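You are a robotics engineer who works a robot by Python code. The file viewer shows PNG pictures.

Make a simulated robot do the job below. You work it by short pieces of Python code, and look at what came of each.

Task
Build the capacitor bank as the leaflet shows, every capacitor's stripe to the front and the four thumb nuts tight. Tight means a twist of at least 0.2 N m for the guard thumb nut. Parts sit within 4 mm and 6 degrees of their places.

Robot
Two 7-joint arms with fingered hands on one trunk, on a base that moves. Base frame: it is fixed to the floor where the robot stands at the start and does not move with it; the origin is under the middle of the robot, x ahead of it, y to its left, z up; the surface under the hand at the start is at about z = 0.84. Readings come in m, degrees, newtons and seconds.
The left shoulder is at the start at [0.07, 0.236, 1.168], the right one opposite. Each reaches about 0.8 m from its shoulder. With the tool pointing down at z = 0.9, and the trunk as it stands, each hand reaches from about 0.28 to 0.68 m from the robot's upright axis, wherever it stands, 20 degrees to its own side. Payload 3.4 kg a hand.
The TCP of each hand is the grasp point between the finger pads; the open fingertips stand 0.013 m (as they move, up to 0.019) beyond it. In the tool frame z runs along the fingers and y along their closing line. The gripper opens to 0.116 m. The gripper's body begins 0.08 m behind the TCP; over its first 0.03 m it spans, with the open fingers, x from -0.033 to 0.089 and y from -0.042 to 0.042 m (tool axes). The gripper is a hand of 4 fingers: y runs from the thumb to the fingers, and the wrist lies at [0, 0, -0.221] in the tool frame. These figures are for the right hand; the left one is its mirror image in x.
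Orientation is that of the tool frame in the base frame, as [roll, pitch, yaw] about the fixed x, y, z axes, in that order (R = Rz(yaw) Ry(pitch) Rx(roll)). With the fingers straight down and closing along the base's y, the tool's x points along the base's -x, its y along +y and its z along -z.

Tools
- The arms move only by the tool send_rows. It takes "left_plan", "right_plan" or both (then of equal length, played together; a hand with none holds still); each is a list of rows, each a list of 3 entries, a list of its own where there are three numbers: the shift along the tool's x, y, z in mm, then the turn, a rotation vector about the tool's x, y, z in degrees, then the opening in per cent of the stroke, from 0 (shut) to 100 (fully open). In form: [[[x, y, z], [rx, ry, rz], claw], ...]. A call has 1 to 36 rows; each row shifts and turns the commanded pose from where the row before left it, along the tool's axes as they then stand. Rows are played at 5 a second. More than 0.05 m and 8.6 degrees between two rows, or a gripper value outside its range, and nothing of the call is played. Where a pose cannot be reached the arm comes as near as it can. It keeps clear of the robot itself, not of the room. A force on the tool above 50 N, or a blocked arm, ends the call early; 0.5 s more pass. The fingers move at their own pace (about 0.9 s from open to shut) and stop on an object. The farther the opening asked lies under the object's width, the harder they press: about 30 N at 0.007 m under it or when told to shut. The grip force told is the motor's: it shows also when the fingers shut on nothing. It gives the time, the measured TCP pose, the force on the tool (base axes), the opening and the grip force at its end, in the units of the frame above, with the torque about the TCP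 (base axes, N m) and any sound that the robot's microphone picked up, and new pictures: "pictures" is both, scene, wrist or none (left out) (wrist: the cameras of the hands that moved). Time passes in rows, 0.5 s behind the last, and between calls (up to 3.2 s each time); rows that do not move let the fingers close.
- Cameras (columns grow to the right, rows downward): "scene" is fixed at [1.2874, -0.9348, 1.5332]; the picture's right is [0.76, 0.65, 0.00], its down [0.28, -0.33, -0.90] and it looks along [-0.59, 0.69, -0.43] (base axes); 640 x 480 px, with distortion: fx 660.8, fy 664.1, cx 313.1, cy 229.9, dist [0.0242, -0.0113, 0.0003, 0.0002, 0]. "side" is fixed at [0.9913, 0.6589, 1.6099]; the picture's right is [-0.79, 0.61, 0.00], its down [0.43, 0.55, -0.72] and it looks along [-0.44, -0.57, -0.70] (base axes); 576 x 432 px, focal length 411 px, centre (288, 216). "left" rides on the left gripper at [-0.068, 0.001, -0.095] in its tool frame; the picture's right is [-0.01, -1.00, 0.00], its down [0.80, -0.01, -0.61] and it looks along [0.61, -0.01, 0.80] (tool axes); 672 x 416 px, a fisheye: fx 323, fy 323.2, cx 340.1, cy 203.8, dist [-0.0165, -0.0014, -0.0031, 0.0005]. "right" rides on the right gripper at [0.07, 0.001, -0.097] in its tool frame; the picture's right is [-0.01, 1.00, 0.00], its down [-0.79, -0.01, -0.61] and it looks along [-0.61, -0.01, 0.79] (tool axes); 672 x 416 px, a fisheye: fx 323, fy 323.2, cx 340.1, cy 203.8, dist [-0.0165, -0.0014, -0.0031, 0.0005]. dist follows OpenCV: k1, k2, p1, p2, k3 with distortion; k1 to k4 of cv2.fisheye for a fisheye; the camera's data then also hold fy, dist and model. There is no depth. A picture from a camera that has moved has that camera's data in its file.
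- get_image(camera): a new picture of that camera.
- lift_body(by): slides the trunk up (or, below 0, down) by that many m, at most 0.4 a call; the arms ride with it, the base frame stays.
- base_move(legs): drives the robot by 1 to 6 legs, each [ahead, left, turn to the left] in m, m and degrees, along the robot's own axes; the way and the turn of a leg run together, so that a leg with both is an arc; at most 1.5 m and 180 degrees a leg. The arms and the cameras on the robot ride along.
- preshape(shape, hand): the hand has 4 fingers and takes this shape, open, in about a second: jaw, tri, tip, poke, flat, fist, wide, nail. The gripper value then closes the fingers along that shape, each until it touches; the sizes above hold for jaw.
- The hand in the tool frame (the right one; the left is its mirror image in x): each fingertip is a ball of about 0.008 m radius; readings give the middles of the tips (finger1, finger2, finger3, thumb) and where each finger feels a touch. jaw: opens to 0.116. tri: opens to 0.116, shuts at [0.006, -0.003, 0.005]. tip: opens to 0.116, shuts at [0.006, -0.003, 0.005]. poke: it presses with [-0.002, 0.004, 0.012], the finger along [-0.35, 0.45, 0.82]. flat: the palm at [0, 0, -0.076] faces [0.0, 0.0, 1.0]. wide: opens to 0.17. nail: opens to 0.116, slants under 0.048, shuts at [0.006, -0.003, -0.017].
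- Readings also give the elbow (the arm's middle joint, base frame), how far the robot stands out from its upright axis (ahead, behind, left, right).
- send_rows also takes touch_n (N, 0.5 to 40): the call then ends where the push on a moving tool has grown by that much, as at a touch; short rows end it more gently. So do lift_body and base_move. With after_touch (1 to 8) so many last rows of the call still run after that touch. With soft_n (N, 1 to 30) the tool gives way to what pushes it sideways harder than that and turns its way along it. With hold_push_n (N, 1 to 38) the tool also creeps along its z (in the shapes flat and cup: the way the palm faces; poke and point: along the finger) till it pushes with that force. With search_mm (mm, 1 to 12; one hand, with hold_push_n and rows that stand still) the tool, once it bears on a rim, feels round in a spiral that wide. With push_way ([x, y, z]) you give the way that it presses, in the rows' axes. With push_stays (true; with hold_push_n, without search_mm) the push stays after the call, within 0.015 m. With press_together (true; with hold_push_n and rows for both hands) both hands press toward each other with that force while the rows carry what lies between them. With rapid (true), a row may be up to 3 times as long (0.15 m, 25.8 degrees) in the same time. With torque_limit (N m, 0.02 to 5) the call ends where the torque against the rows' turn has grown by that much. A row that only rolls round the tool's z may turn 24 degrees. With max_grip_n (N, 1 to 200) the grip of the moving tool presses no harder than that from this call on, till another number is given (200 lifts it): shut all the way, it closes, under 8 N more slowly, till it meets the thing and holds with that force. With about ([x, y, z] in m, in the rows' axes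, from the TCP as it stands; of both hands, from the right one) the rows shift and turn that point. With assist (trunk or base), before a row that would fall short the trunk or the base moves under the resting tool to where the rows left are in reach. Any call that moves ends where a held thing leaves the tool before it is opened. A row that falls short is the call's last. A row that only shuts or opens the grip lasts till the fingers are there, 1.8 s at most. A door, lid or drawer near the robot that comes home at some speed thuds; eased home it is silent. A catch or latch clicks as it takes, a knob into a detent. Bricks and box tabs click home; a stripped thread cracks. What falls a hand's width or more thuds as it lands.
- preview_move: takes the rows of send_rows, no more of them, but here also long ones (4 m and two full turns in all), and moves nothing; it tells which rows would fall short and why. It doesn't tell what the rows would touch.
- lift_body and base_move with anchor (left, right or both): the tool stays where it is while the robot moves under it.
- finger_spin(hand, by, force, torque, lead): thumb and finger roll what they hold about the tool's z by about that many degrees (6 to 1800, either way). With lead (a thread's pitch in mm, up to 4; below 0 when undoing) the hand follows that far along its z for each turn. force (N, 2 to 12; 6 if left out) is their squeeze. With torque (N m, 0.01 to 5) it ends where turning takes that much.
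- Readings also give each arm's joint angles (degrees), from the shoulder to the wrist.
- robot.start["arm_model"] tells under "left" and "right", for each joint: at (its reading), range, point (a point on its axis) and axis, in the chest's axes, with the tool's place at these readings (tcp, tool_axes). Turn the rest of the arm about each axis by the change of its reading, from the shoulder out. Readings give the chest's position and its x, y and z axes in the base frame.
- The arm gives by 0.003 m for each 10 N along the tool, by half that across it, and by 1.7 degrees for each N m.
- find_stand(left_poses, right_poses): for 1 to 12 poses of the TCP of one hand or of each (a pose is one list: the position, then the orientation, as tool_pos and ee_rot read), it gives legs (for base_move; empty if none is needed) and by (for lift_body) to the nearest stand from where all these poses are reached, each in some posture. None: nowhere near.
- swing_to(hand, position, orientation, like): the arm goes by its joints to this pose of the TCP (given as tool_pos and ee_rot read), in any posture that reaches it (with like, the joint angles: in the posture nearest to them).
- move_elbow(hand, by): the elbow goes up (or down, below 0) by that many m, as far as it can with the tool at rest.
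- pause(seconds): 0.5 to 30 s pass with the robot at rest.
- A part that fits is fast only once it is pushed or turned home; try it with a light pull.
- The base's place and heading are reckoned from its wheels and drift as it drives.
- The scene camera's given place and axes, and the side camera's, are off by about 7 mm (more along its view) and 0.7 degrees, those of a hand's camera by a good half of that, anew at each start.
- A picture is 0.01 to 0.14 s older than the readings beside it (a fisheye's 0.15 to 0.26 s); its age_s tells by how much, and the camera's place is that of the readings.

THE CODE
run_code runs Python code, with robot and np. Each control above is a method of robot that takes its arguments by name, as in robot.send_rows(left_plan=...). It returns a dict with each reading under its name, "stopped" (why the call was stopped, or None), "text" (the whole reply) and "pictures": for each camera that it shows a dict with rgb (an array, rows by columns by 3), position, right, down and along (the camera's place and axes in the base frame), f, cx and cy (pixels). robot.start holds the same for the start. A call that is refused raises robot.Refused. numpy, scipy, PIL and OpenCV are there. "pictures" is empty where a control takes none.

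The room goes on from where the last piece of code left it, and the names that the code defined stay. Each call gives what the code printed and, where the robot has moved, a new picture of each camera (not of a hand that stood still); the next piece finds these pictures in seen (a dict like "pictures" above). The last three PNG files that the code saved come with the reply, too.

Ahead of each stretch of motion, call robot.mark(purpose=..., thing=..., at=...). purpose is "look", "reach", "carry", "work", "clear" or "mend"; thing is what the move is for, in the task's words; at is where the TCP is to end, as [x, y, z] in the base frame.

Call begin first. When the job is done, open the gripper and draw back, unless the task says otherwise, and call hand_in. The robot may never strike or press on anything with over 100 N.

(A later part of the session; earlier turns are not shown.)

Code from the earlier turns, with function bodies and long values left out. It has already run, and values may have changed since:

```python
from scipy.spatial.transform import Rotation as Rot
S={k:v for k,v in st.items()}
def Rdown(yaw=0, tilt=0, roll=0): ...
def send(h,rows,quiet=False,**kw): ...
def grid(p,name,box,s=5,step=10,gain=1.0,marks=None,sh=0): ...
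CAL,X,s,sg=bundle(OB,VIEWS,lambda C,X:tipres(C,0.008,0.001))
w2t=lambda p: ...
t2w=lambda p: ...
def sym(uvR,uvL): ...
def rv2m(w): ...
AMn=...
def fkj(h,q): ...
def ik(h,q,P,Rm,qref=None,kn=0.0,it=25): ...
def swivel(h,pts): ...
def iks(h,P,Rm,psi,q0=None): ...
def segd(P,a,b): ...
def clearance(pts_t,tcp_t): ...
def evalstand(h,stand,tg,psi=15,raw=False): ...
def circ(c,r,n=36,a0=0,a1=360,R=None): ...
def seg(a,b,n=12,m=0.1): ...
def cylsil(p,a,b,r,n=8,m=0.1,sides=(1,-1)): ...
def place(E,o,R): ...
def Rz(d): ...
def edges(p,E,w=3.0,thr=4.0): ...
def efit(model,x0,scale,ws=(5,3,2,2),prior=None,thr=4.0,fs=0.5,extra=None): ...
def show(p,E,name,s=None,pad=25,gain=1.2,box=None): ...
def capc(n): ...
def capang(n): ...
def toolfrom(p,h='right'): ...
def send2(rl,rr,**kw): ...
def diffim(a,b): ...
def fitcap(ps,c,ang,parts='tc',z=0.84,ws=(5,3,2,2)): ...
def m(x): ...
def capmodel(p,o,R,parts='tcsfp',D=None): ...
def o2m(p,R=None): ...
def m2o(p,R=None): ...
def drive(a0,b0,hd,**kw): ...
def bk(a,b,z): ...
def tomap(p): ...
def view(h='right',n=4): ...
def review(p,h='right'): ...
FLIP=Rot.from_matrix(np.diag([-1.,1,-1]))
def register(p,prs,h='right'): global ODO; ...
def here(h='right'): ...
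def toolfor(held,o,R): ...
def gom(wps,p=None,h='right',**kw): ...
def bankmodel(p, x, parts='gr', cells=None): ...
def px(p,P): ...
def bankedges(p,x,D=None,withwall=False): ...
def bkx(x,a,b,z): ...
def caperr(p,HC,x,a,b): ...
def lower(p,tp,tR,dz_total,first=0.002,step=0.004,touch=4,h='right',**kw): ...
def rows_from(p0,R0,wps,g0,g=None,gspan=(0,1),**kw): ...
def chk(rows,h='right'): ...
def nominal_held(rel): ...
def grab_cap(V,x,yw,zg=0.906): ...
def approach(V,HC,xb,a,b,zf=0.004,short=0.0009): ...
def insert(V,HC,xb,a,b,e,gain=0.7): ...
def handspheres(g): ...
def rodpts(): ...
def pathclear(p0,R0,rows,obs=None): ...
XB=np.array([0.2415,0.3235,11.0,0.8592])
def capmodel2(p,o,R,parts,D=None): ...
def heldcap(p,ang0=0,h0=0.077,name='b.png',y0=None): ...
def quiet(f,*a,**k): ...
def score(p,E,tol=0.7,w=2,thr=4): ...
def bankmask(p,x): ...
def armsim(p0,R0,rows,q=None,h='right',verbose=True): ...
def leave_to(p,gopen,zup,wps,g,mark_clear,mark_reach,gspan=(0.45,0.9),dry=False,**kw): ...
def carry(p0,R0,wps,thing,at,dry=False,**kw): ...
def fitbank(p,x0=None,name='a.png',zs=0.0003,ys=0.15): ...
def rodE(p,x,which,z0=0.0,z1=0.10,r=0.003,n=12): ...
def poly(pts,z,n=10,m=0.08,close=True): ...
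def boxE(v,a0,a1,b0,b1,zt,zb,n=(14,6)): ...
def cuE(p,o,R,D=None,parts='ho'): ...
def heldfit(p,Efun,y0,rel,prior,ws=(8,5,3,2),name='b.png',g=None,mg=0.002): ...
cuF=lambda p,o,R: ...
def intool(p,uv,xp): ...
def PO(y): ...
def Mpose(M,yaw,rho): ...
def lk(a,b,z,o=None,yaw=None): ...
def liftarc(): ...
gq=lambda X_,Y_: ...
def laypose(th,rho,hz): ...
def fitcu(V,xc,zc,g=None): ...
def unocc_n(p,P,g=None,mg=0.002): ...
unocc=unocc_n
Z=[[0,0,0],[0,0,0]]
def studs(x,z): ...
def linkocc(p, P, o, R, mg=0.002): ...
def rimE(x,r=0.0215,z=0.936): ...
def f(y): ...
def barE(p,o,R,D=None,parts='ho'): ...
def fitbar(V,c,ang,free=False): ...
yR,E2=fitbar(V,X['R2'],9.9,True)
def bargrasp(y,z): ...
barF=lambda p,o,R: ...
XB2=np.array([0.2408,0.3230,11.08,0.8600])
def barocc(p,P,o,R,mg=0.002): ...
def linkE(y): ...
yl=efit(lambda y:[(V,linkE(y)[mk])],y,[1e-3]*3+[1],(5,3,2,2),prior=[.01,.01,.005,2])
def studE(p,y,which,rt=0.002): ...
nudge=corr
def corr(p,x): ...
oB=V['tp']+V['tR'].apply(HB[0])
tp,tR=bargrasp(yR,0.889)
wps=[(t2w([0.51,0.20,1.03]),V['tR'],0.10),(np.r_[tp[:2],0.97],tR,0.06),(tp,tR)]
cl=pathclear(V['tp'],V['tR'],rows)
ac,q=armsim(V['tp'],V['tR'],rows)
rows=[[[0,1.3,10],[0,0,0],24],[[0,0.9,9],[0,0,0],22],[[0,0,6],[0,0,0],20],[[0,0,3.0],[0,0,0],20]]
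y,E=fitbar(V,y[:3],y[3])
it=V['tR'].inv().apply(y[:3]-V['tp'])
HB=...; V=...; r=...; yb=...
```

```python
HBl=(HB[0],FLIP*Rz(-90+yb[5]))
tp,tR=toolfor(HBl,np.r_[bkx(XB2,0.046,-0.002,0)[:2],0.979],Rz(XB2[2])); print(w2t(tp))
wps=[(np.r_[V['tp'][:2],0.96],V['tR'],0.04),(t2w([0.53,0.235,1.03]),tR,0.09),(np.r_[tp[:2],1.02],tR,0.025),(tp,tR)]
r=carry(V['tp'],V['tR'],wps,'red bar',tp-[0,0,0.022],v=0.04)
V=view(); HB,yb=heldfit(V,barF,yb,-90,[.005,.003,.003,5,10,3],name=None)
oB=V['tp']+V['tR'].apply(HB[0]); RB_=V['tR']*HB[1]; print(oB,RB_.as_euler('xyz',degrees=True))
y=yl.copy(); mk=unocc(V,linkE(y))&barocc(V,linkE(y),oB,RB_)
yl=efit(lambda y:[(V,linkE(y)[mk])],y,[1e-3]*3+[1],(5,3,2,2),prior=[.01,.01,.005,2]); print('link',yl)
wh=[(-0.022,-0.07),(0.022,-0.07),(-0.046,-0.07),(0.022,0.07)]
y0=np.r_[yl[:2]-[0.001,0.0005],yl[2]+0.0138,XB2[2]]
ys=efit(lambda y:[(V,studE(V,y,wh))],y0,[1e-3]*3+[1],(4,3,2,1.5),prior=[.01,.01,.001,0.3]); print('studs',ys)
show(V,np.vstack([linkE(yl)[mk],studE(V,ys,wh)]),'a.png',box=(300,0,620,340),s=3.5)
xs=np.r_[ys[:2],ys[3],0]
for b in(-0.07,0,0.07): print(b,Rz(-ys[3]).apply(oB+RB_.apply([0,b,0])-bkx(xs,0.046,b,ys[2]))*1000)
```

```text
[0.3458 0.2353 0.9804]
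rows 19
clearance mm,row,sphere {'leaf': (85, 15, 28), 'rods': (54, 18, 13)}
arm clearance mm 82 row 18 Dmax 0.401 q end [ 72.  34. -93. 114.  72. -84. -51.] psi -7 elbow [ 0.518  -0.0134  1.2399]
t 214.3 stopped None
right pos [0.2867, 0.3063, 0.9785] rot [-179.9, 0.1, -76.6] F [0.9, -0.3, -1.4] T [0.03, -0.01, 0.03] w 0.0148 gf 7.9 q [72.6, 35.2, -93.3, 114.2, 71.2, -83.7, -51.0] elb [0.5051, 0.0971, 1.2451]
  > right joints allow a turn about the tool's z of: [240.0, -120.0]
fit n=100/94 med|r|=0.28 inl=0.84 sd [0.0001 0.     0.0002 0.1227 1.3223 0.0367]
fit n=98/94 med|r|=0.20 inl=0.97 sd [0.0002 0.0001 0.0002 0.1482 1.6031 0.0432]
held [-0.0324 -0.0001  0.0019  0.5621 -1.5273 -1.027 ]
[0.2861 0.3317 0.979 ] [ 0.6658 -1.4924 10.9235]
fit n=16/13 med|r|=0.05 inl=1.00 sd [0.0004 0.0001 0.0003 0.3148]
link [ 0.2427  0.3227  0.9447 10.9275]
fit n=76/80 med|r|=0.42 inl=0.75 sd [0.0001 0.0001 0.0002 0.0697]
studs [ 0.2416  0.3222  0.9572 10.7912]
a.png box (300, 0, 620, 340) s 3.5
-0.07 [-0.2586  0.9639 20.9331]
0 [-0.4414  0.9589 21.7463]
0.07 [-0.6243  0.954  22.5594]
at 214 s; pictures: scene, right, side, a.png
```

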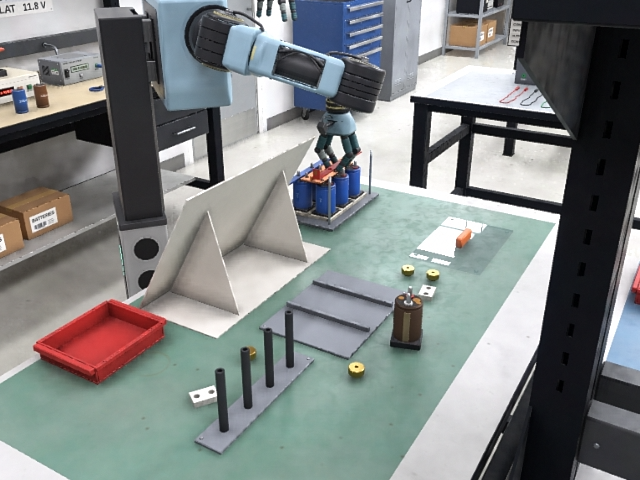

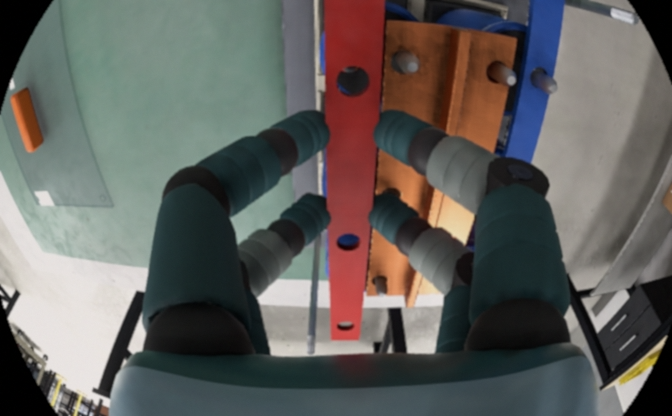

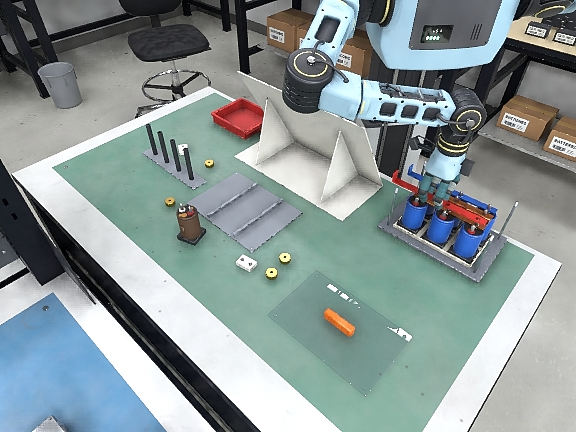

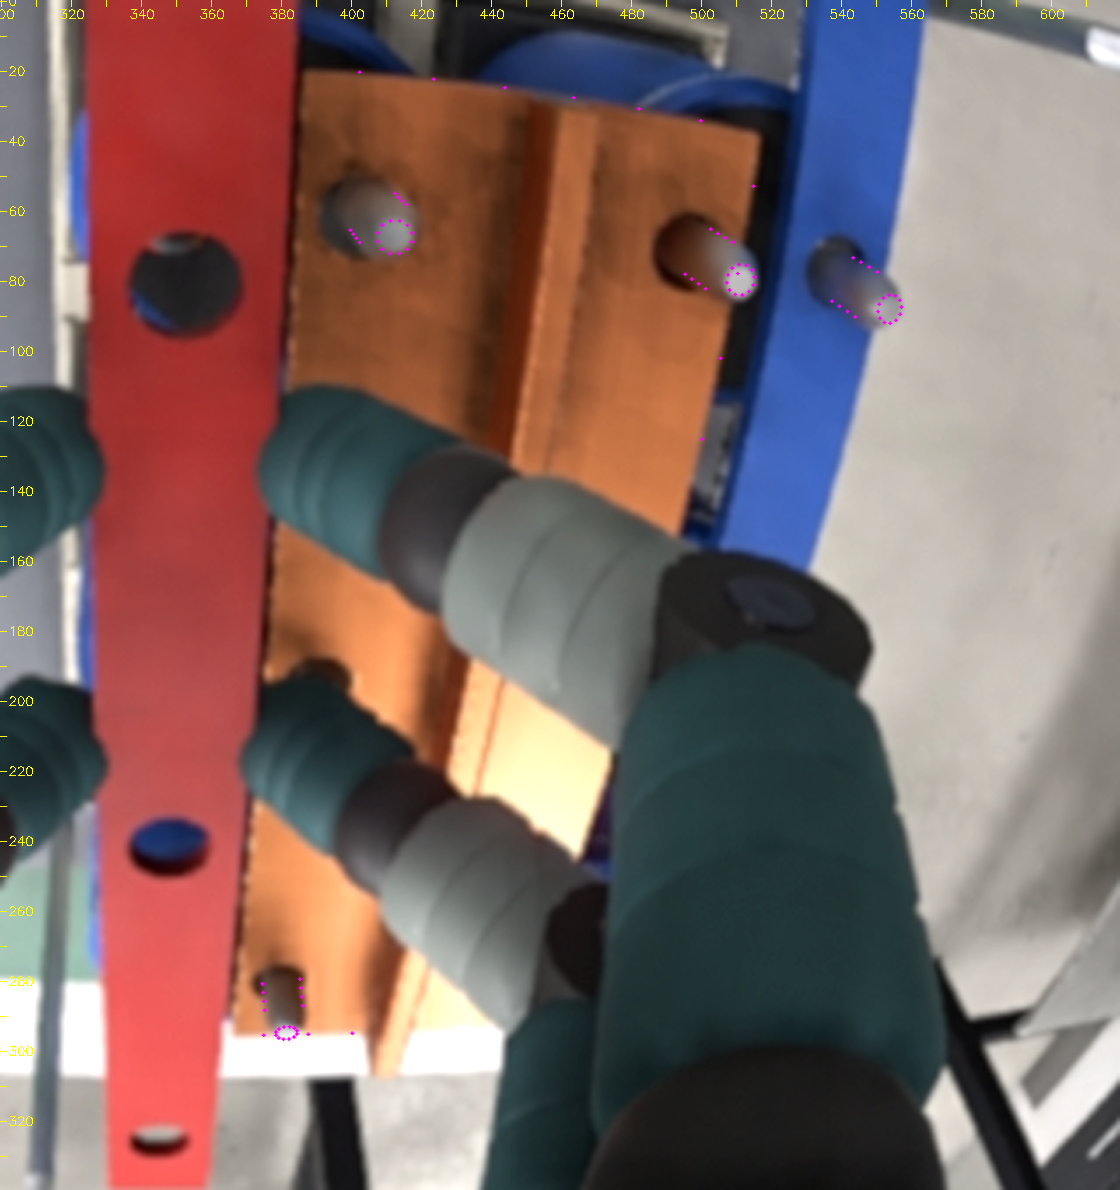

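```python
tp,tR=nudge(V,oB,RB_,[0.0003,-0.0007],-0.1,0.8); print(tp-V['tp'],V['tp'])
robot.mark(purpose='carry',thing='red bar',at=[float(v) for v in m2o(tp-[0,0,0.023])])
r=lower(V,tp,tR,0.0235,first=0.003,step=0.0035,touch=3)
V=view(); HB,yb=heldfit(V,barF,yb,-90,[.005,.003,.003,5,10,3],name=None); oB=V['tp']+V['tR'].apply(HB[0]); print(oB); grid(V,'a.png',(240,0,460,350),s=3); print(S['right_fingertips'])
```

```text
[ 0.0004 -0.0006  0.0003] [0.2928 0.3    0.9807]
t 216.2 stopped None
right pos [0.2894, 0.3054, 0.9566] rot [-179.7, -0.3, -76.6] F [-0.4, -0.4, -1.1] T [0.03, 0.01, 0.01] w 0.0149 gf 7.5 q [70.6, 34.5, -94.9, 112.0, 68.9, -82.0, -51.7] elb [0.5023, 0.0969, 1.2341]
  > right joints allow a turn about the tool's z of: [250.0, -120.0]
sank mm 21.9
fit n=100/94 med|r|=0.27 inl=0.80 sd [0.0001 0.     0.0002 0.1371 1.5757 0.0419]
fit n=99/94 med|r|=0.18 inl=0.96 sd [0.0001 0.     0.0002 0.1416 1.6962 0.0465]
held [-0.0322 -0.0001  0.0014  0.8347  0.644  -1.0054]
[0.2876 0.3314 0.9556]
[[0.0189, 0.0148, 0.0036], [-0.0194, 0.0148, 0.0042], [-0.0188, -0.0137, 0.0046], [0.018, -0.0141, 0.0038]]
at 216 s; pictures: scene, right, side, a.png
```

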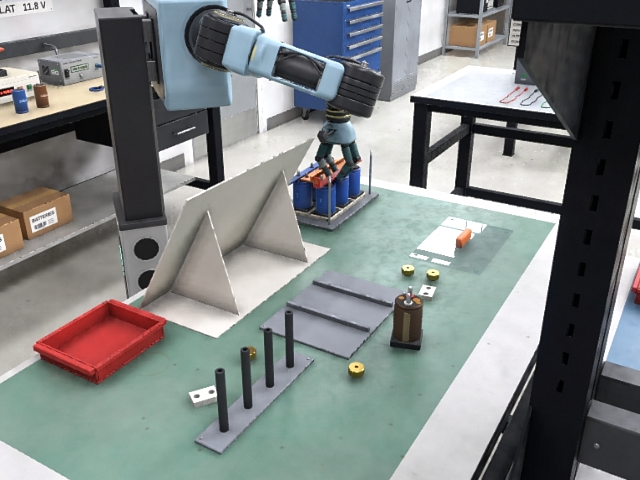

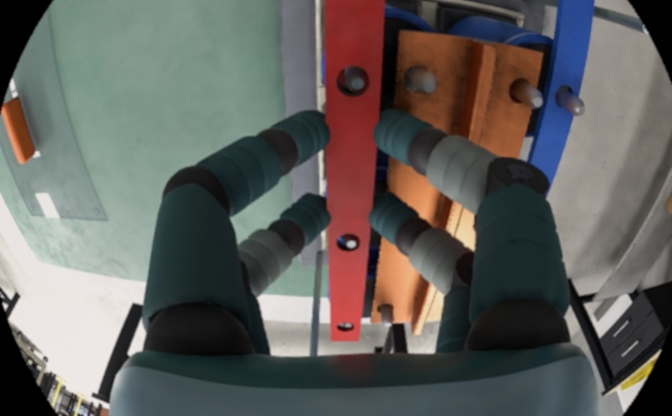

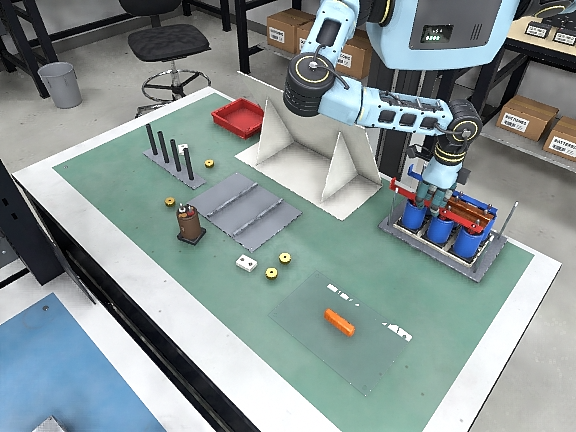

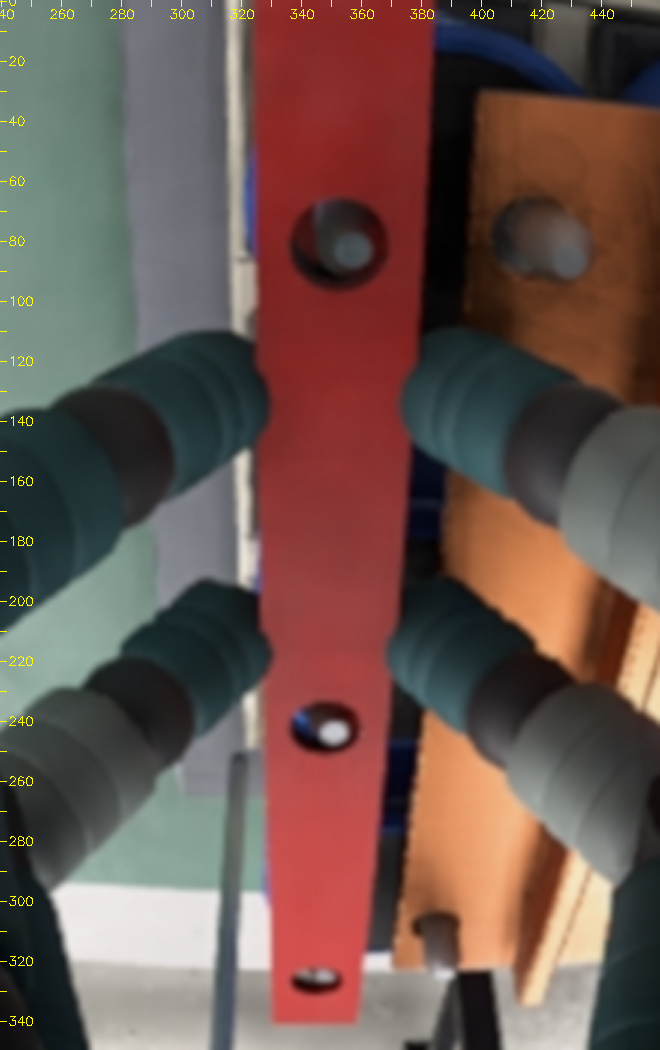

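```python
robot.mark(purpose='clear',thing='red bar',at=[float(v) for v in m2o(V['tp']+[0,0,0.05])])
r=send('right',[Z+[27],Z+[27]]); print(S['right_fingertips'])
V=view(); y,E=fitbar(V,oB-[0,0,0.013],11.1); show(V,E,'a.png',box=(240,0,460,350),s=3)
```

```text
t 217.8 stopped None
right pos [0.2878, 0.3058, 0.9582] rot [-179.8, -0.4, -76.7] F [-1.3, 0.2, 3.1] T [0.01, 0.15, 0.0] w 0.0324 gf 0.1 q [70.6, 34.6, -94.7, 112.1, 69.2, -82.0, -51.8] elb [0.505, 0.0971, 1.2352]
  > right joints allow a turn about the tool's z of: [250.0, -120.0]
[[0.0187, 0.0222, 0.0042], [-0.0189, 0.0277, 0.0044], [-0.0187, -0.023, 0.0057], [0.0179, -0.0239, 0.0047]]
fit n=105/105 med|r|=0.27 inl=0.91 sd [0.0001 0.0001 0.0002 0.0465 0.     0.     0.     0.    ]
[ 0.2868  0.3299  0.944  12.0128  0.009   0.0051  0.0875  0.004 ] [0.3459 0.2673 0.944 ]
a.png box (240, 0, 460, 350) s 3
at 218 s; pictures: scene, right, side, a.png
```

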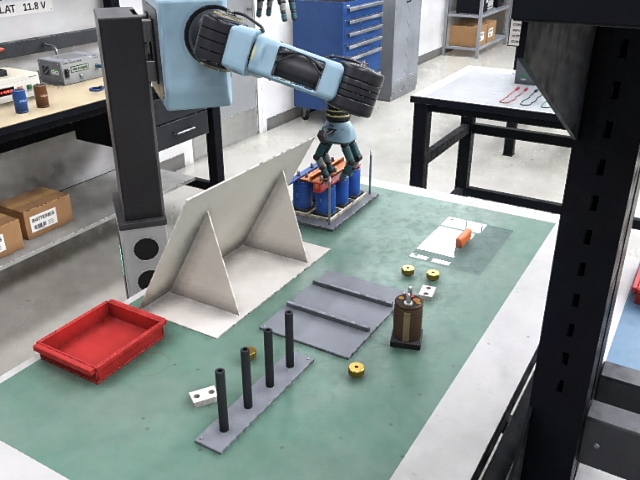

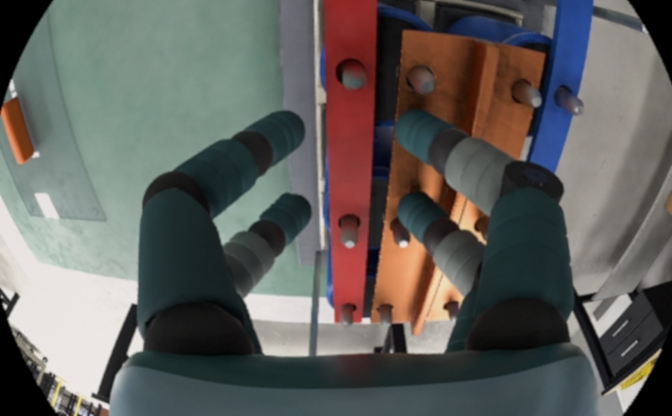

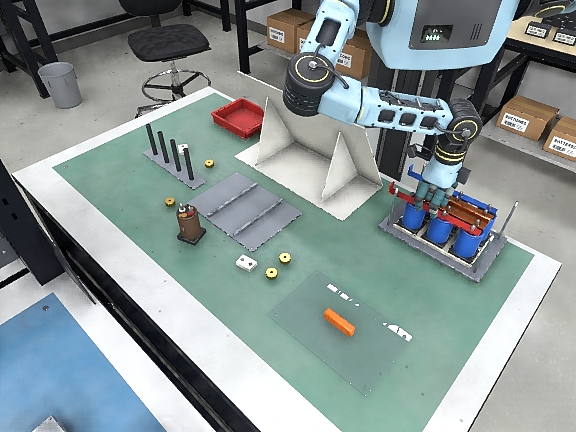

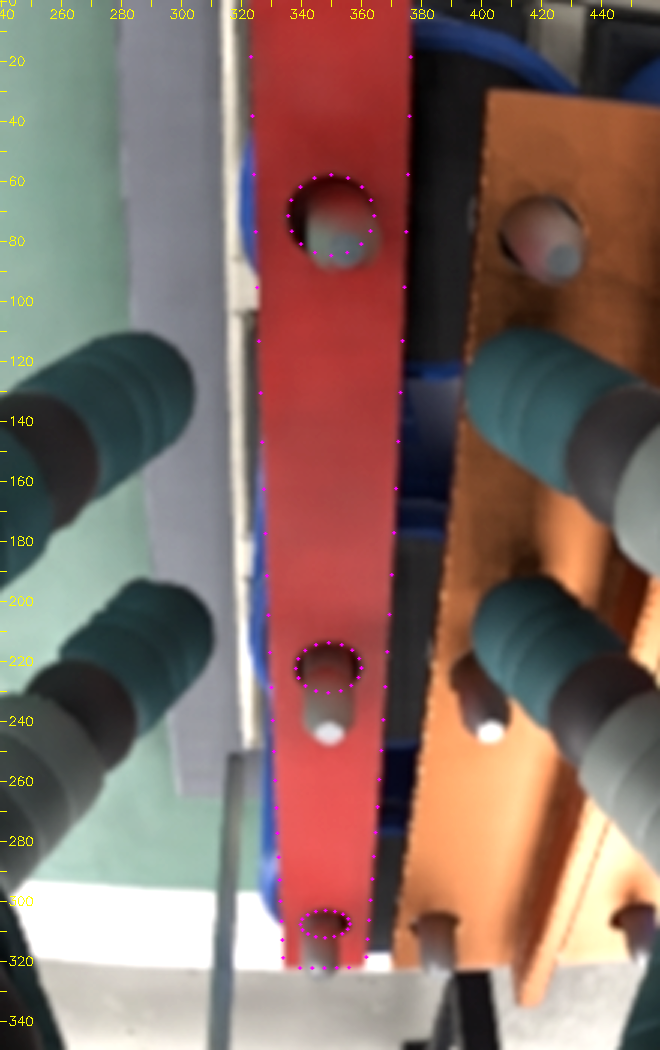

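```python
print(AMn['right']['rg'],AMn['right']['p'][1],S['chest position'],S.get('trunk travel'),S['stands out'],S['robot x, y, heading'])
print({k:w2t(v).round(3) for k,v in X.items() if k[0] in 'WTNG'})
def reach(stand,tg,yaw=None,tilt=0,psi=None):
    a0,b0,hd,zc=stand; Rb=Rz(hd); o=np.array([a0,b0,0])+Rb.apply([0.006,0,zc])
    P=Rb.inv().apply(np.array(tg)-o); S_=AMn['right']['p'][1]; d=P-S_; az=np.degrees(np.arctan2(d[1],d[0]))
    Rt=Rz(az)*Rot.from_euler('y',-tilt,degrees=True)*Rdown(0 if yaw is None else yaw-hd-az)
    Wp=P+Rt.apply([0,0,-.221]); D=np.linalg.norm(Wp-S_)
    if D>0.575 or D<0.24: return D,-99,-99,None
    best=None
    for ps in ([psi] if psi is not None else (-10,15,40)):
        q0=np.array([85,-az+40,-112,90,98,-62,-40.])
        q,e=iks('right',P,Rt.as_matrix(),ps,q0); pts=fkj('right',q)[2]; rg=AMn['right']['rg']
        mg=np.minimum(q-rg[:,0],rg[:,1]-q)[[0,1,2,3,4,5]].min() if e<1 else -99; cl=clearance(Rb.apply(pts)+o,np.array(tg)+Rb.apply(Rt.apply([0,0,-0.1])))
        if best is None or min(mg,cl*300)>min(best[1],best[2]*0.3): best=(D,mg,cl*1000,q.round())
    return best
TG=dict(W1=[0.695,-0.034,0.854],W2=[0.503,-0.51,0.854],T1=[0.58,-0.376,0.94],T4=[0.575,-0.555,0.94],N3=[0.502,-0.387,0.856],N4=[0.686,-0.337,0.856],FL=[0.229,0.384,1.08],BL=[0.371,0.384,1.08],BLlow=[0.371,0.384,0.96],FLlow=[0.229,0.384,0.96],FR=[0.229,0.154,0.96],blk=[0.266,0.269,0.957])
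for st in [(0.043,0.003,49,1.33),(0.08,0.0,40,1.33),(0.10,0.02,35,1.33),(0.10,0.0,30,1.3),(0.10,0.04,45,1.33)]:
    print(st)
    for k,t in TG.items():
        b=reach(st,t); print('   ',k,'D %.3f mg %.0f cl %.0f'%b[:3],b[3])
```

```text
[[ -66.  170.]
 [ -23.  147.]
 [-147.  147.]
 [   2.  144.]
 [-164.  164.]
 [-115.  115.]
 [-172.  172.]] [ 0.0664 -0.2364  0.0002] [0.0401, 0.0122, 1.3161] None [0.493, 0.263, 0.581, 0.427] [0.0416, 0.0112, 61.5]
{'GBL': array([0.758, 0.342, 0.844]), 'GBR': array([0.753, 0.112, 0.844]), 'GFL': array([0.618, 0.345, 0.844]), 'GFR': array([0.611, 0.114, 0.844]), 'N1': array([0.627, 0.028, 0.856]), 'N2': array([0.681, 0.035, 0.856]), 'N3': array([ 0.502, -0.387,  0.856]), 'N4': array([ 0.686, -0.337,  0.856]), 'T1': array([ 0.58 , -0.376,  0.951]), 'T2': array([ 0.579, -0.436,  0.951]), 'T3': array([ 0.577, -0.495,  0.951]), 'T4': array([ 0.575, -0.555,  0.951]), 'W1a': array([ 0.694, -0.022,  0.85 ]), 'W1b': array([ 0.697, -0.046,  0.85 ]), 'W2a': array([ 0.496, -0.52 ,  0.85 ]), 'W2b': array([ 0.51 , -0.501,  0.85 ])}
(0.043, 0.003, 49, 1.33)
    W1 D 0.501 mg 58 cl 107 [ 36.  71. -68.  72.  83. -57. -50.]
    W2 D 0.539 mg 6 cl 29 [ 113.  141. -132.   55.   90.  -58.  -60.]
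    T1 D 0.451 mg 20 cl 118 [  72.  127. -119.   90.  105.  -47.  -46.]
    T4 D 0.576 mg -99 cl -99 None
    N3 D 0.450 mg 7 cl 21 [  89.  135. -140.   90.   91.  -39.  -36.]
    N4 D 0.544 mg -1 cl 16 [ 148.  125. -148.   52.   69.  -69.  -64.]
    FL D 0.484 mg 19 cl 123 [ 81.  -4. -85.  78.  80. -93. -54.]
    BL D 0.493 mg 32 cl 180 [  97.    9. -105.   75.  100.  -79.  -55.]
    BLlow D 0.514 mg 28 cl 127 [  84.    5. -111.   67.   94.  -68.  -57.]
    FLlow D 0.506 mg 17 cl 72 [ 70.  -6. -95.  70.  72. -81. -57.]
    FR D 0.295 mg 14 cl 53 [  70.   26. -107.  130.   59.  -83.  -31.]
    blk D 0.397 mg 30 cl 131 [  89.   12. -117.  105.   81.  -64.  -36.]
(0.08, 0.0, 40, 1.33)
    W1 D 0.491 mg 56 cl 123 [ 57.  62. -91.  76.  81. -57. -48.]
    W2 D 0.503 mg 7 cl 49 [ 110.  140. -134.   71.   83.  -57.  -50.]
    T1 D 0.415 mg 26 cl 124 [  64.  121. -111.  100.   99.  -45.  -38.]
    T4 D 0.537 mg 22 cl 102 [ 105.  125. -124.   56.   95.  -67.  -62.]
    N3 D 0.417 mg 8 cl 28 [  86.  127. -139.  100.   82.  -38.  -25.]
    N4 D 0.514 mg -11 cl 10 [ 152.  124. -158.   67.   66.  -70.  -57.]
    FL D 0.523 mg -0 cl 121 [ 81. -23. -87.  63.  80. -92. -61.]
    BL D 0.526 mg 14 cl 124 [ 82.  -9. -84.  61.  80. -92. -62.]
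    BLlow D 0.546 mg 11 cl 68 [ 71. -12. -93.  51.  74. -80. -66.]
    FLlow D 0.543 mg -3 cl 72 [ 69. -26. -98.  53.  74. -80. -65.]
    FR D 0.330 mg 22 cl 99 [  91.    0. -120.  122.   74.  -64.  -26.]
    blk D 0.432 mg 24 cl 71 [  69.    1. -100.   95.   68.  -82.  -46.]
(0.1, 0.02, 35, 1.33)
    W1 D 0.485 mg 51 cl 126 [ 61.  59. -96.  78.  80. -56. -46.]
    W2 D 0.501 mg 11 cl 48 [ 111.  136. -136.   72.   83.  -57.  -50.]
    T1 D 0.412 mg 29 cl 124 [  61.  118. -108.  101.   98.  -45.  -37.]
    T4 D 0.535 mg 21 cl 102 [ 106.  122. -126.   57.   95.  -67.  -62.]
    N3 D 0.415 mg 8 cl 28 [  85.  124. -139.  100.   81.  -38.  -24.]
    N4 D 0.509 mg 57 cl 124 [  4.  86. -53.  69. 107. -44. -54.]
    FL D 0.521 mg -6 cl 122 [ 80. -29. -88.  63.  80. -92. -60.]
    BL D 0.523 mg 9 cl 126 [ 81. -14. -85.  63.  80. -92. -61.]
    BLlow D 0.543 mg 6 cl 70 [ 70. -17. -95.  53.  74. -80. -65.]
    FLlow D 0.541 mg -8 cl 72 [  68.  -31. -101.   54.   74.  -80.  -65.]
    FR D 0.329 mg 17 cl 99 [  91.   -6. -120.  122.   74.  -64.  -26.]
    blk D 0.430 mg 19 cl 73 [  69.   -4. -102.   96.   68.  -82.  -45.]
(0.1, 0.0, 30, 1.3)
    W1 D 0.490 mg 42 cl 103 [  71.   50. -105.   76.   84.  -60.  -49.]
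    W2 D 0.465 mg 15 cl 82 [  84.  120. -132.   85.  100.  -43.  -44.]
    T1 D 0.390 mg 32 cl 124 [ 42. 115. -86. 107.  99. -46. -36.]
    T4 D 0.505 mg 35 cl 147 [  66.  112. -110.   70.  116.  -55.  -59.]
    N3 D 0.383 mg 22 cl 32 [  72.  117. -125.  109.   79.  -39.  -21.]
    N4 D 0.492 mg 2 cl 118 [  98.   82. -145.   75.  107.  -45.  -51.]
    FL D 0.555 mg -19 cl 112 [ 85. -42. -84.  45.  81. -94. -69.]
    BL D 0.560 mg -6 cl 106 [ 86. -29. -83.  42.  81. -93. -71.]
    BLlow D 0.572 mg -11 cl 55 [ 73. -34. -93.  30.  77. -81. -76.]
    FLlow D 0.568 mg -22 cl 72 [ 69. -45. -99.  35.  77. -81. -73.]
    FR D 0.348 mg 14 cl 90 [  93.   -9. -114.  118.   81.  -67.  -31.]
    blk D 0.455 mg 11 cl 50 [ 72. -12. -99.  88.  72. -85. -49.]
(0.1, 0.04, 45, 1.33)
    W1 D 0.457 mg 56 cl 131 [ 22.  76. -57.  88.  76. -56. -40.]
    W2 D 0.536 mg 3 cl 23 [ 112.  144. -130.   56.   89.  -58.  -59.]
    T1 D 0.433 mg 15 cl 121 [  72.  132. -120.   95.  102.  -46.  -42.]
    T4 D 0.569 mg 21 cl 81 [ 111.  126. -126.   34.  100.  -69.  -74.]
    N3 D 0.441 mg 7 cl 22 [  88.  140. -140.   93.   89.  -39.  -33.]
    N4 D 0.517 mg 7 cl 12 [ 138.  131. -140.   65.   66.  -70.  -57.]
    FL D 0.469 mg 11 cl 140 [ 80. -12. -87.  83.  80. -94. -51.]
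    BL D 0.464 mg 28 cl 174 [  98.    5. -104.   85.   99.  -78.  -50.]
    BLlow D 0.486 mg 28 cl 101 [ 70.   5. -93.  77.  71. -82. -54.]
    FLlow D 0.492 mg 10 cl 91 [ 69. -13. -99.  76.  72. -81. -55.]
    FR D 0.288 mg 12 cl 65 [  72.   12. -114.  132.   58.  -83.  -30.]
    blk D 0.381 mg 32 cl 95 [  69.    9. -102.  110.   66.  -83.  -39.]
at 218 s; pictures: none, as the robot has not moved
```

```python
import time
def simT(stand,q,poses,h='right'):
    """poses in table frame [(p,R)], stand=(a,b,heading,chest z)"""
    a0,b0,hd,zc=stand; Rb=Rz(hd); o=np.array([a0,b0,zc-0.003])+Rb.apply([0.002,0,0]); rg=AMn[h]['rg']; out=[]
    for p,R in poses:
        q,e=ik(h,q,Rb.inv().apply(p-o),(Rb.inv()*R).as_matrix()); pts=fkj(h,q)[2]
        out.append((e,np.minimum(q-rg[:,0],rg[:,1]-q).min(),clearance(Rb.apply(pts)+o,p+R.apply([0,0,-0.1])),np.linalg.norm(pts[5]-pts[1])))
    o_=np.array(out); return q,(o_[:,0].max()*1000,o_[:,1].min(),o_[:,2].min()*1000,o_[:,3].max())
def dense(P):
    """P: list of (a,b,z,yaw) -> dense poses"""
    out=[]
    for u,v in zip(P[:-1],P[1:]):
        u=np.array(u);v=np.array(v); n=int(max(np.linalg.norm(v[:3]-u[:3])/0.06,abs(v[3]-u[3])/15,1))+1
        for k in range(1,n+1):
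            w=u+(v-u)*k/n; out.append((w[:3],Rdown(w[3])))
    return out
def trip(frm,pick,to,zc=1.03):
    mid=lambda u,v,f:u[3]+(v[3]-u[3])*f
    P=[frm,(frm[0],frm[1],max(1.02,frm[2]),frm[3]),(0.52,0.2,zc,mid(frm,pick,.4)),(pick[0],pick[1],zc,pick[3]),pick,(pick[0],pick[1],zc,pick[3]),(0.52,0.2,zc,mid(pick,to,.6)),(to[0],to[1],zc,to[3]),to]
    return dense(P)
def seqsim(st,seq,q0,verbose=True):
    cur=(0.346,0.236,0.957,90); q,_=simT(st,q0,[(np.array(cur[:3]),Rdown(90))]*3); res=[]
    for name,pick,to,zc in seq:
        q,r_=simT(st,q,trip(cur,pick,to,zc)); cur=to; res.append(r_)
        if verbose: print('   %s e%.1f mg%.0f cl%.0f D%.3f'%(name,*r_),q.round())
    return np.array(res)
off=lambda a,b,z,yaw:(a+0.019*np.cos(np.radians(yaw)),b+0.019*np.sin(np.radians(yaw)),z,yaw)
SEQ=[('W1',(0.695,-0.034,0.854,98),(0.266,0.269,0.957,0),1.03),('W2',(0.503,-0.51,0.854,54),(0.334,0.269,0.957,0),1.04),
 ('T1',off(0.58,-0.376,0.94,0),off(0.371,0.384,0.95,0),1.10),('T2',off(0.579,-0.436,0.94,0),off(0.229,0.384,0.95,90),1.10),('T3',off(0.577,-0.495,0.94,0),off(0.371,0.154,0.95,0),1.10),('T4',off(0.575,-0.555,0.94,0),off(0.229,0.154,0.95,180),1.10),
 ('G',(0.685,0.228,0.86,90),(0.30,0.269,0.98,90),1.03),('N1',off(0.627,0.028,0.856,0),off(0.371,0.384,0.975,0),1.03),('N2',off(0.681,0.035,0.856,0),off(0.229,0.384,0.975,90),1.03),('N3',off(0.502,-0.387,0.856,0),off(0.371,0.154,0.975,0),1.03),('N4',off(0.686,-0.337,0.856,0),off(0.229,0.154,0.975,0),1.03)]
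q0=np.array(S['right_joint angles']); t0=time.time()
for st in [(0.043,0.003,49,1.316),(0.09,0.01,44,1.316),(0.11,0.02,44,1.316)]:
    print(st); seqsim(st,SEQ,q0); print(time.time()-t0)
```

```text
(0.043, 0.003, 49, 1.316)
   W1 e0.2 mg24 cl68 D0.495 [ 70.  18. -96. 106.  69. -84.  49.]
   W2 e88.3 mg0 cl30 D0.529 [-66. 147.  46. 122.  92. -47.  40.]
   T1 e145.3 mg0 cl15 D0.458 [-66. 147.  47. 109. 100. -44.  25.]
   T2 e213.3 mg0 cl19 D0.496 [-66. 147.  54. 124.  91. -43. -45.]
   T3 e199.7 mg0 cl20 D0.536 [-66. 147.  34. 126.  83. -45.  44.]
   T4 e94.3 mg0 cl16 D0.580 [ -66.  147.   45.  144.   76.  -47. -114.]
   G e110.6 mg0 cl72 D0.514 [-66. 147.  51. 125.  92. -50. -46.]
   N1 e134.2 mg0 cl130 D0.449 [-66. 147.  50. 108. 101. -47.  24.]
   N2 e203.0 mg0 cl149 D0.487 [-66. 147.  56. 122.  95. -45. -48.]
   N3 e194.7 mg0 cl-42 D0.450 [  25.   44.  -46.  128.   50. -106.   19.]
   N4 e0.2 mg0 cl-6 D0.551 [  40.   31.  -77.  134.   49. -106.   51.]
6.066861152648926
(0.09, 0.01, 44, 1.316)
   W1 e0.1 mg21 cl66 D0.465 [ 68.   6. -96. 103.  67. -87.  52.]
   W2 e208.9 mg0 cl54 D0.504 [-63. 147.  21. 123. 164.  -4. -47.]
   T1 e208.2 mg0 cl73 D0.424 [-66. 147.  51. 116.  96. -43.  29.]
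   T2 e255.8 mg0 cl16 D0.463 [-66. 147.  56. 126.  96. -40. -51.]
   T3 e242.4 mg0 cl16 D0.505 [-66. 147.  40. 132.  81. -47.  47.]
   T4 e136.8 mg0 cl16 D0.551 [ -66.  147.   48.  144.   82.  -45. -121.]
   G e125.7 mg0 cl72 D0.487 [-66. 147.  54. 131.  90. -49. -44.]
   N1 e170.2 mg0 cl128 D0.420 [-66. 147.  53. 115.  98. -46.  28.]
   N2 e246.3 mg0 cl147 D0.459 [-66. 147.  60. 130.  89. -43. -41.]
   N3 e238.2 mg0 cl-43 D0.422 [  34.   37.  -60.  128.   50. -107.   27.]
   N4 e0.2 mg0 cl-3 D0.517 [  45.   19.  -86.  130.   49. -107.   57.]
13.29103684425354
(0.11, 0.02, 44, 1.316)
   W1 e0.1 mg20 cl73 D0.446 [ 67.   5. -97. 104.  66. -88.  56.]
   W2 e211.9 mg0 cl45 D0.505 [-64. 147.  21. 127. 164.  -0. -48.]
   T1 e211.4 mg0 cl75 D0.511 [ 74.  -1. -96.  68.  77. -79.  25.]
   T2 e6.1 mg0 cl42 D0.533 [ 63. -23. -90.  58.  63. -86. -54.]
   T3 e13.9 mg0 cl14 D0.525 [  85.   37. -116.  129.   68.  -71.   50.]
   T4 e21.8 mg0 cl17 D0.549 [  91.   -5. -119.  126.   72.  -66.  -91.]
   G e0.2 mg10 cl72 D0.542 [  97.    3. -115.  107.   89.  -64.  -33.]
   N1 e0.1 mg7 cl130 D0.505 [  94.   -5. -118.   70.  104.  -65.   25.]
   N2 e0.2 mg0 cl92 D0.527 [ 75. -23. -98.  61.  79. -82. -51.]
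   N3 e152.8 mg0 cl15 D0.523 [-48. 147.   2. 139. 164.   4. -53.]
   N4 e152.7 mg0 cl23 D0.506 [-66. 147.  52. 144.  85. -49.  59.]
18.564136266708374
at 218 s; pictures: none, as the robot has not moved
```

```python
def arcpath(st,frm,to,zc,rad):
    a0,b0,hd,_=st; sh=np.array([a0,b0])+Rz(hd).apply([0.068,-0.236,0])[:2]
    az=lambda p:np.degrees(np.arctan2(p[1]-sh[1],p[0]-sh[0])); a1,a2=az(frm),az(to); P=[frm,(frm[0],frm[1],max(zc if frm[2]<0.945 and frm[1]<0 else 1.02,frm[2]),frm[3])]
    r1,r2=np.linalg.norm(np.array(frm[:2])-sh),np.linalg.norm(np.array(to[:2])-sh)
    for f in(0.2,0.4,0.6,0.8):
        A=np.radians(a1+(a2-a1)*f); rr=r1+(r2-r1)*f; rr=max(rr,rad) if abs(a2-a1)>60 else rr
        P.append((sh[0]+rr*np.cos(A),sh[1]+rr*np.sin(A),zc,frm[3]+(to[3]-frm[3])*f))
    return P+[(to[0],to[1],zc,to[3]),to]
def seqsim(st,seq,q0,rad,verbose=True,cur=(0.346,0.236,0.957,90)):
    q,_=simT(st,q0,[(np.array(cur[:3]),Rdown(cur[3]))]*3); res=[]
    for name,pick,to,zc in seq:
        q1,r1=simT(st,q,dense(arcpath(st,cur,pick,1.03,rad))); q,r2=simT(st,q1,dense(arcpath(st,pick,to,zc,rad))); cur=to; res+= [r1,r2]
        if verbose: print('   %s e%.1f mg%.0f cl%.0f D%.3f'%(name,*r1),q1.round(),'| e%.1f mg%.0f cl%.0f D%.3f'%r2,q.round())
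    return np.array(res)
for st,rad in [((0.09,0.01,44,1.316),0.42),((0.09,0.01,44,1.316),0.48),((0.09,0.01,44,1.316),0.33)]:
    print(st,rad); seqsim(st,SEQ,q0,rad)
```

```text
(0.09, 0.01, 44, 1.316) 0.42
   W1 e0.1 mg24 cl90 D0.465 [  60.   72.  -97.   85.   83.  -54. -129.] | e0.1 mg20 cl65 D0.438 [ 67.   7. -96. 103.  66. -87.  52.]
   W2 e0.1 mg0 cl63 D0.504 [  90.  133. -141.   71.  112.  -43. -172.] | e2.0 mg0 cl8 D0.484 [  44.   13.  -71.  103.   47. -104.   31.]
   T1 e0.1 mg3 cl15 D0.424 [  40.  122. -103.   98.  122.  -35.  -91.] | e180.8 mg0 cl157 D0.467 [-66. 147.  51. 116.  96. -43.  29.]
   T2 e166.3 mg0 cl5 D0.481 [ -49.   32.   71.   85.   56.  -92. -103.] | e255.8 mg0 cl28 D0.487 [-66. 147.  56. 126.  97. -40. -52.]
   T3 e242.4 mg0 cl151 D0.505 [  42.  115. -118.   70.  155.  -41. -129.] | e35.3 mg0 cl36 D0.491 [-66. 147.  40. 132.  81. -47.  47.]
   T4 e16.2 mg0 cl23 D0.551 [ -52.   47.   76.   48.   61.  -84. -126.] | e136.8 mg0 cl41 D0.538 [ -66.  147.   48.  144.   82.  -45. -121.]
   G e148.7 mg0 cl91 D0.487 [ -66.  147.   21.   91.  120.  -31. -105.] | e125.7 mg0 cl116 D0.484 [-66. 147.  54. 131.  90. -49. -44.]
   N1 e117.6 mg0 cl128 D0.424 [-66. 147.   0.  99. 131. -16. -29.] | e170.2 mg0 cl164 D0.434 [-66. 147.  53. 115.  98. -46.  28.]
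   N2 e161.6 mg0 cl160 D0.460 [-66. 147.  -3.  90. 147. -17. -44.] | e246.1 mg0 cl157 D0.460 [-66. 147.  59. 125.  98. -43. -52.]
   N3 e238.1 mg0 cl-44 D0.456 [ -47.   13.   63.   98.   47.  -84. -103.] | e0.1 mg0 cl-19 D0.424 [  34.   37.  -60.  128.   50. -107.   27.]
   N4 e0.2 mg2 cl42 D0.517 [ 26.  93. -87.  65. 130. -39. -93.] | e0.2 mg0 cl-3 D0.493 [  45.   19.  -86.  130.   49. -107.   57.]
(0.09, 0.01, 44, 1.316) 0.48
   W1 e0.1 mg24 cl90 D0.484 [  59.   72.  -96.   85.   83.  -54. -129.] | e0.1 mg20 cl65 D0.484 [ 67.   7. -96. 103.  66. -87.  52.]
   W2 e0.1 mg0 cl63 D0.504 [  90.  133. -141.   71.  112.  -43. -172.] | e2.0 mg0 cl9 D0.484 [  44.   13.  -71.  103.   47. -104.   31.]
   T1 e0.1 mg3 cl15 D0.484 [  37.  122. -102.   98.  124.  -34.  -93.] | e180.8 mg0 cl157 D0.480 [-66. 147.  51. 116.  96. -43.  29.]
   T2 e166.3 mg0 cl4 D0.483 [ -49.   32.   71.   85.   56.  -93. -103.] | e255.8 mg0 cl27 D0.487 [-66. 147.  56. 126.  97. -40. -52.]
   T3 e242.4 mg0 cl151 D0.505 [  42.  115. -118.   70.  155.  -41. -129.] | e35.3 mg0 cl36 D0.491 [-66. 147.  40. 132.  81. -47.  47.]
   T4 e17.5 mg0 cl17 D0.551 [ -49.   47.   78.   48.   57.  -86. -127.] | e136.8 mg0 cl34 D0.538 [ -66.  147.   48.  144.   82.  -45. -121.]
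   G e189.7 mg0 cl91 D0.487 [ -66.  147.   21.   91.  120.  -31. -105.] | e125.7 mg0 cl116 D0.484 [-66. 147.  54. 131.  90. -49. -44.]
   N1 e122.6 mg0 cl128 D0.484 [-66. 147.   0.  99. 131. -16. -29.] | e170.2 mg0 cl164 D0.434 [-66. 147.  53. 115.  98. -46.  28.]
   N2 e161.6 mg0 cl160 D0.460 [-66. 147.  -3.  90. 147. -17. -44.] | e246.1 mg0 cl157 D0.484 [-66. 147.  59. 125.  98. -43. -52.]
   N3 e238.1 mg0 cl-45 D0.484 [ -45.   12.   65.   98.   45.  -86. -104.] | e0.2 mg0 cl-22 D0.484 [  34.   37.  -60.  128.   50. -107.   27.]
   N4 e0.2 mg2 cl42 D0.517 [ 24.  93. -86.  65. 130. -39. -93.] | e0.2 mg0 cl-3 D0.493 [  45.   19.  -86.  130.   49. -107.   57.]
(0.09, 0.01, 44, 1.316) 0.33
   W1 e0.1 mg24 cl90 D0.465 [  61.   72.  -97.   85.   83.  -54. -129.] | e0.1 mg21 cl66 D0.438 [ 68.   7. -96. 103.  67. -87.  52.]
   W2 e0.1 mg0 cl63 D0.504 [  90.  133. -141.   71.  112.  -43. -172.] | e2.0 mg0 cl8 D0.484 [  44.   13.  -71.  103.   47. -104.   31.]
   T1 e0.1 mg3 cl15 D0.424 [  41.  122. -103.   98.  121.  -35.  -91.] | e180.8 mg0 cl157 D0.467 [-66. 147.  51. 116.  96. -43.  29.]
   T2 e166.3 mg0 cl5 D0.481 [ -49.   32.   71.   85.   56.  -92. -103.] | e255.8 mg0 cl28 D0.487 [-66. 147.  56. 126.  97. -40. -52.]
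   T3 e242.4 mg0 cl151 D0.505 [  42.  115. -118.   70.  155.  -41. -129.] | e35.3 mg0 cl36 D0.491 [-66. 147.  40. 132.  81. -47.  47.]
   T4 e16.2 mg0 cl24 D0.551 [ -52.   47.   75.   48.   62.  -84. -126.] | e136.8 mg0 cl43 D0.538 [ -66.  147.   48.  144.   82.  -45. -121.]
   G e122.0 mg0 cl91 D0.487 [ -66.  147.   21.   91.  120.  -31. -105.] | e125.7 mg0 cl116 D0.484 [-66. 147.  54. 131.  90. -49. -44.]
   N1 e117.6 mg0 cl128 D0.420 [-66. 147.   0.  99. 131. -16. -29.] | e170.2 mg0 cl164 D0.434 [-66. 147.  53. 115.  98. -46.  28.]
   N2 e161.6 mg0 cl160 D0.460 [-66. 147.  -3.  90. 147. -17. -44.] | e246.1 mg0 cl157 D0.460 [-66. 147.  59. 125.  98. -43. -52.]
   N3 e238.1 mg0 cl-43 D0.456 [ -48.   13.   63.   98.   47.  -84. -102.] | e0.2 mg0 cl-27 D0.393 [  34.   37.  -60.  128.   50. -106.   27.]
   N4 e0.2 mg2 cl42 D0.517 [ 26.  93. -87.  65. 130. -39. -93.] | e0.2 mg0 cl-3 D0.493 [  45.   19.  -86.  130.   49. -107.   57.]
at 218 s; pictures: none, as the robot has not moved
```

```python
SEQ=[('W1',(0.695,-0.034,0.854,-82),(0.266,0.269,0.957,0),1.03),('W2',(0.503,-0.51,0.854,-126),(0.334,0.269,0.957,0),1.04),
 ('T1',off(0.58,-0.376,0.94,-60),off(0.229,0.384,0.95,90),1.10),('T2',off(0.579,-0.436,0.94,-60),off(0.371,0.384,0.95,70),1.10),('T3',off(0.577,-0.495,0.94,-90),off(0.229,0.154,0.95,160),1.10),('T4',off(0.575,-0.555,0.94,-100),off(0.371,0.154,0.95,0),1.10),
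 ('G',(0.685,0.228,0.86,90),(0.30,0.269,0.98,90),1.03),('N1',off(0.627,0.028,0.856,0),off(0.371,0.384,0.975,70),1.03),('N2',off(0.681,0.035,0.856,0),off(0.229,0.384,0.975,90),1.03),('N3',off(0.502,-0.387,0.856,-80),off(0.371,0.154,0.975,70),1.03),('N4',off(0.686,-0.337,0.856,-50),off(0.229,0.154,0.975,90),1.03)]
for st,rad in [((0.09,0.01,44,1.316),0.42),((0.043,0.003,49,1.316),0.42),((0.09,0.01,44,1.28),0.42)]:
    print(st,rad); seqsim(st,SEQ,q0,rad)
```

```text
(0.09, 0.01, 44, 1.316) 0.42
   W1 e0.1 mg24 cl90 D0.465 [ 52.  73. -87.  85.  81. -56.  51.] | e0.1 mg20 cl64 D0.438 [ 67.   7. -96. 103.  66. -87.  52.]
   W2 e0.1 mg0 cl68 D0.504 [  87.  130. -143.   71.  118.  -40.    6.] | e0.1 mg0 cl30 D0.484 [ 51.  15. -77. 103.  54. -99.  35.]
   T1 e0.1 mg8 cl43 D0.428 [  47.  124. -108.   96.  120.  -37.  -33.] | e0.1 mg0 cl45 D0.540 [ 62. -23. -86.  54.  61. -87. -59.]
   T2 e0.1 mg1 cl55 D0.532 [  54.  123. -116.   84.  128.  -41.  -48.] | e0.2 mg1 cl11 D0.539 [ 57. -10. -66.  55.  47. -92. -59.]
   T3 e0.1 mg2 cl22 D0.531 [  42.  115. -123.   69.  162.  -41.  -46.] | e137.8 mg0 cl69 D0.496 [ -66.  147.   49.  144.   82.  -45. -101.]
   T4 e122.8 mg0 cl10 D0.555 [-46.  45.  85.  45.  49. -88. -33.] | e35.3 mg0 cl24 D0.543 [-66. 147.  40. 132.  81. -47.  47.]
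   G e117.0 mg0 cl44 D0.487 [ -66.  147.   21.   91.  120.  -31. -105.] | e125.7 mg0 cl116 D0.484 [-66. 147.  54. 131.  90. -49. -44.]
   N1 e117.6 mg0 cl128 D0.424 [-66. 147.   0.  99. 131. -16. -29.] | e186.8 mg0 cl164 D0.434 [-66. 147.  54. 116.  98. -46. -41.]
   N2 e178.3 mg0 cl161 D0.464 [-66. 147.  -3.  90. 147. -17. -44.] | e246.1 mg0 cl157 D0.460 [-66. 147.  59. 125.  98. -43. -52.]
   N3 e238.1 mg0 cl-40 D0.459 [-44.  10.  69.  97.  44. -87. -29.] | e36.5 mg0 cl-26 D0.424 [-66. 147.  46. 132.  85. -51. -24.]
   N4 e25.6 mg0 cl-18 D0.518 [-31.  49.  40.  65.  58. -77. -42.] | e118.8 mg0 cl-5 D0.495 [-66. 147.  53. 144.  84. -49. -30.]
(0.043, 0.003, 49, 1.316) 0.42
   W1 e0.1 mg26 cl87 D0.495 [ 55.  74. -91.  74.  90. -54.  42.] | e0.1 mg23 cl65 D0.469 [ 69.  18. -95. 106.  68. -85.  49.]
   W2 e0.1 mg0 cl45 D0.529 [ 100.  135. -139.   60.  107.  -51.    6.] | e0.1 mg0 cl52 D0.510 [ 61.  27. -84. 105.  64. -90.  35.]
   T1 e0.1 mg11 cl68 D0.461 [  66.  126. -116.   86.  113.  -48.  -33.] | e0.1 mg6 cl32 D0.524 [ 60. -11. -80.  62.  57. -90. -60.]
   T2 e0.2 mg13 cl40 D0.516 [  51.  118. -120.   72.  143.  -43.  -57.] | e161.1 mg0 cl163 D0.499 [-66. 147.  48. 109. 100. -44. -44.]
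   T3 e146.2 mg0 cl139 D0.539 [  56.  112. -136.   55.  164.  -49.  -46.] | e95.7 mg0 cl93 D0.526 [-66. 147.  45. 144.  76. -47. -93.]
   T4 e79.1 mg0 cl21 D0.579 [-46.  59.  91.  18.  46. -81. -41.] | e0.5 mg0 cl43 D0.572 [-66. 147.  34. 126.  83. -45.  44.]
   G e110.6 mg0 cl46 D0.514 [ -66.  147.   14.   84.  133.  -30. -116.] | e85.2 mg0 cl134 D0.511 [-66. 147.  51. 125.  92. -50. -46.]
   N1 e76.6 mg0 cl147 D0.449 [-66. 141.  -4.  90. 135. -18. -35.] | e150.2 mg0 cl174 D0.459 [-66. 147.  51. 109. 101. -47. -45.]
   N2 e141.4 mg0 cl167 D0.487 [-66. 141.  -4.  81. 148. -22. -49.] | e203.0 mg0 cl161 D0.487 [-66. 147.  56. 123.  94. -45. -47.]
   N3 e194.7 mg0 cl-40 D0.462 [-42.  14.  72.  88.  44. -87. -29.] | e0.2 mg0 cl-26 D0.427 [-66. 147.  41. 125.  88. -50. -27.]
   N4 e0.2 mg2 cl-6 D0.552 [-23.  54.  39.  47.  59. -75. -49.] | e77.2 mg0 cl4 D0.530 [-66. 147.  50. 142.  81. -51. -26.]
(0.09, 0.01, 44, 1.28) 0.42
   W1 e0.1 mg21 cl83 D0.447 [ 56.  77. -87.  90.  81. -60.  52.] | e0.1 mg18 cl59 D0.424 [ 71.   7. -93. 105.  71. -90.  53.]
   W2 e0.1 mg0 cl69 D0.488 [  69.  127. -138.   77.  135.  -36.   -0.] | e104.6 mg0 cl97 D0.471 [-66. 147.  55. 128.  93. -51.  42.]
   T1 e92.7 mg0 cl-17 D0.420 [-52.  29.  73. 100.  58. -98. -34.] | e242.2 mg0 cl6 D0.474 [-66. 147.  60. 125.  99. -44. -52.]
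   T2 e230.7 mg0 cl-42 D0.490 [ -43.   31.   80.   87.   49. -103.  -49.] | e182.6 mg0 cl-12 D0.491 [-66. 147.  56. 115.  98. -47. -41.]
   T3 e170.4 mg0 cl-34 D0.506 [ -41.   35.   87.   73.   44. -102.  -32.] | e122.4 mg0 cl-21 D0.490 [ -66.  147.   55.  144.   88.  -50. -101.]
   T4 e109.4 mg0 cl-19 D0.546 [-47.  45.  90.  51.  47. -94. -32.] | e15.7 mg0 cl-4 D0.537 [-66. 147.  46. 132.  85. -53.  46.]
   G e93.3 mg0 cl46 D0.496 [ -66.  147.   24.   89.  121.  -36. -106.] | e111.6 mg0 cl116 D0.494 [-66. 147.  60. 131.  94. -54. -44.]
   N1 e104.9 mg0 cl122 D0.421 [-66. 132.  14.  98. 106. -32. -16.] | e173.7 mg0 cl130 D0.442 [-66. 147.  58. 115. 100. -50. -41.]
   N2 e166.6 mg0 cl123 D0.462 [-66. 147.   1.  87. 148. -26. -48.] | e233.9 mg0 cl130 D0.453 [-66. 147.  64. 130.  92. -47. -41.]
   N3 e227.1 mg0 cl-37 D0.455 [-48.  10.  71. 102.  48. -91. -27.] | e19.5 mg0 cl-36 D0.420 [-66. 147.  52. 131.  90. -57. -24.]
   N4 e10.4 mg0 cl-45 D0.503 [-36.  49.  46.  71.  59. -82. -40.] | e104.3 mg0 cl-33 D0.483 [-66. 147.  60. 144.  90. -54. -30.]
at 218 s; pictures: none, as the robot has not moved
```

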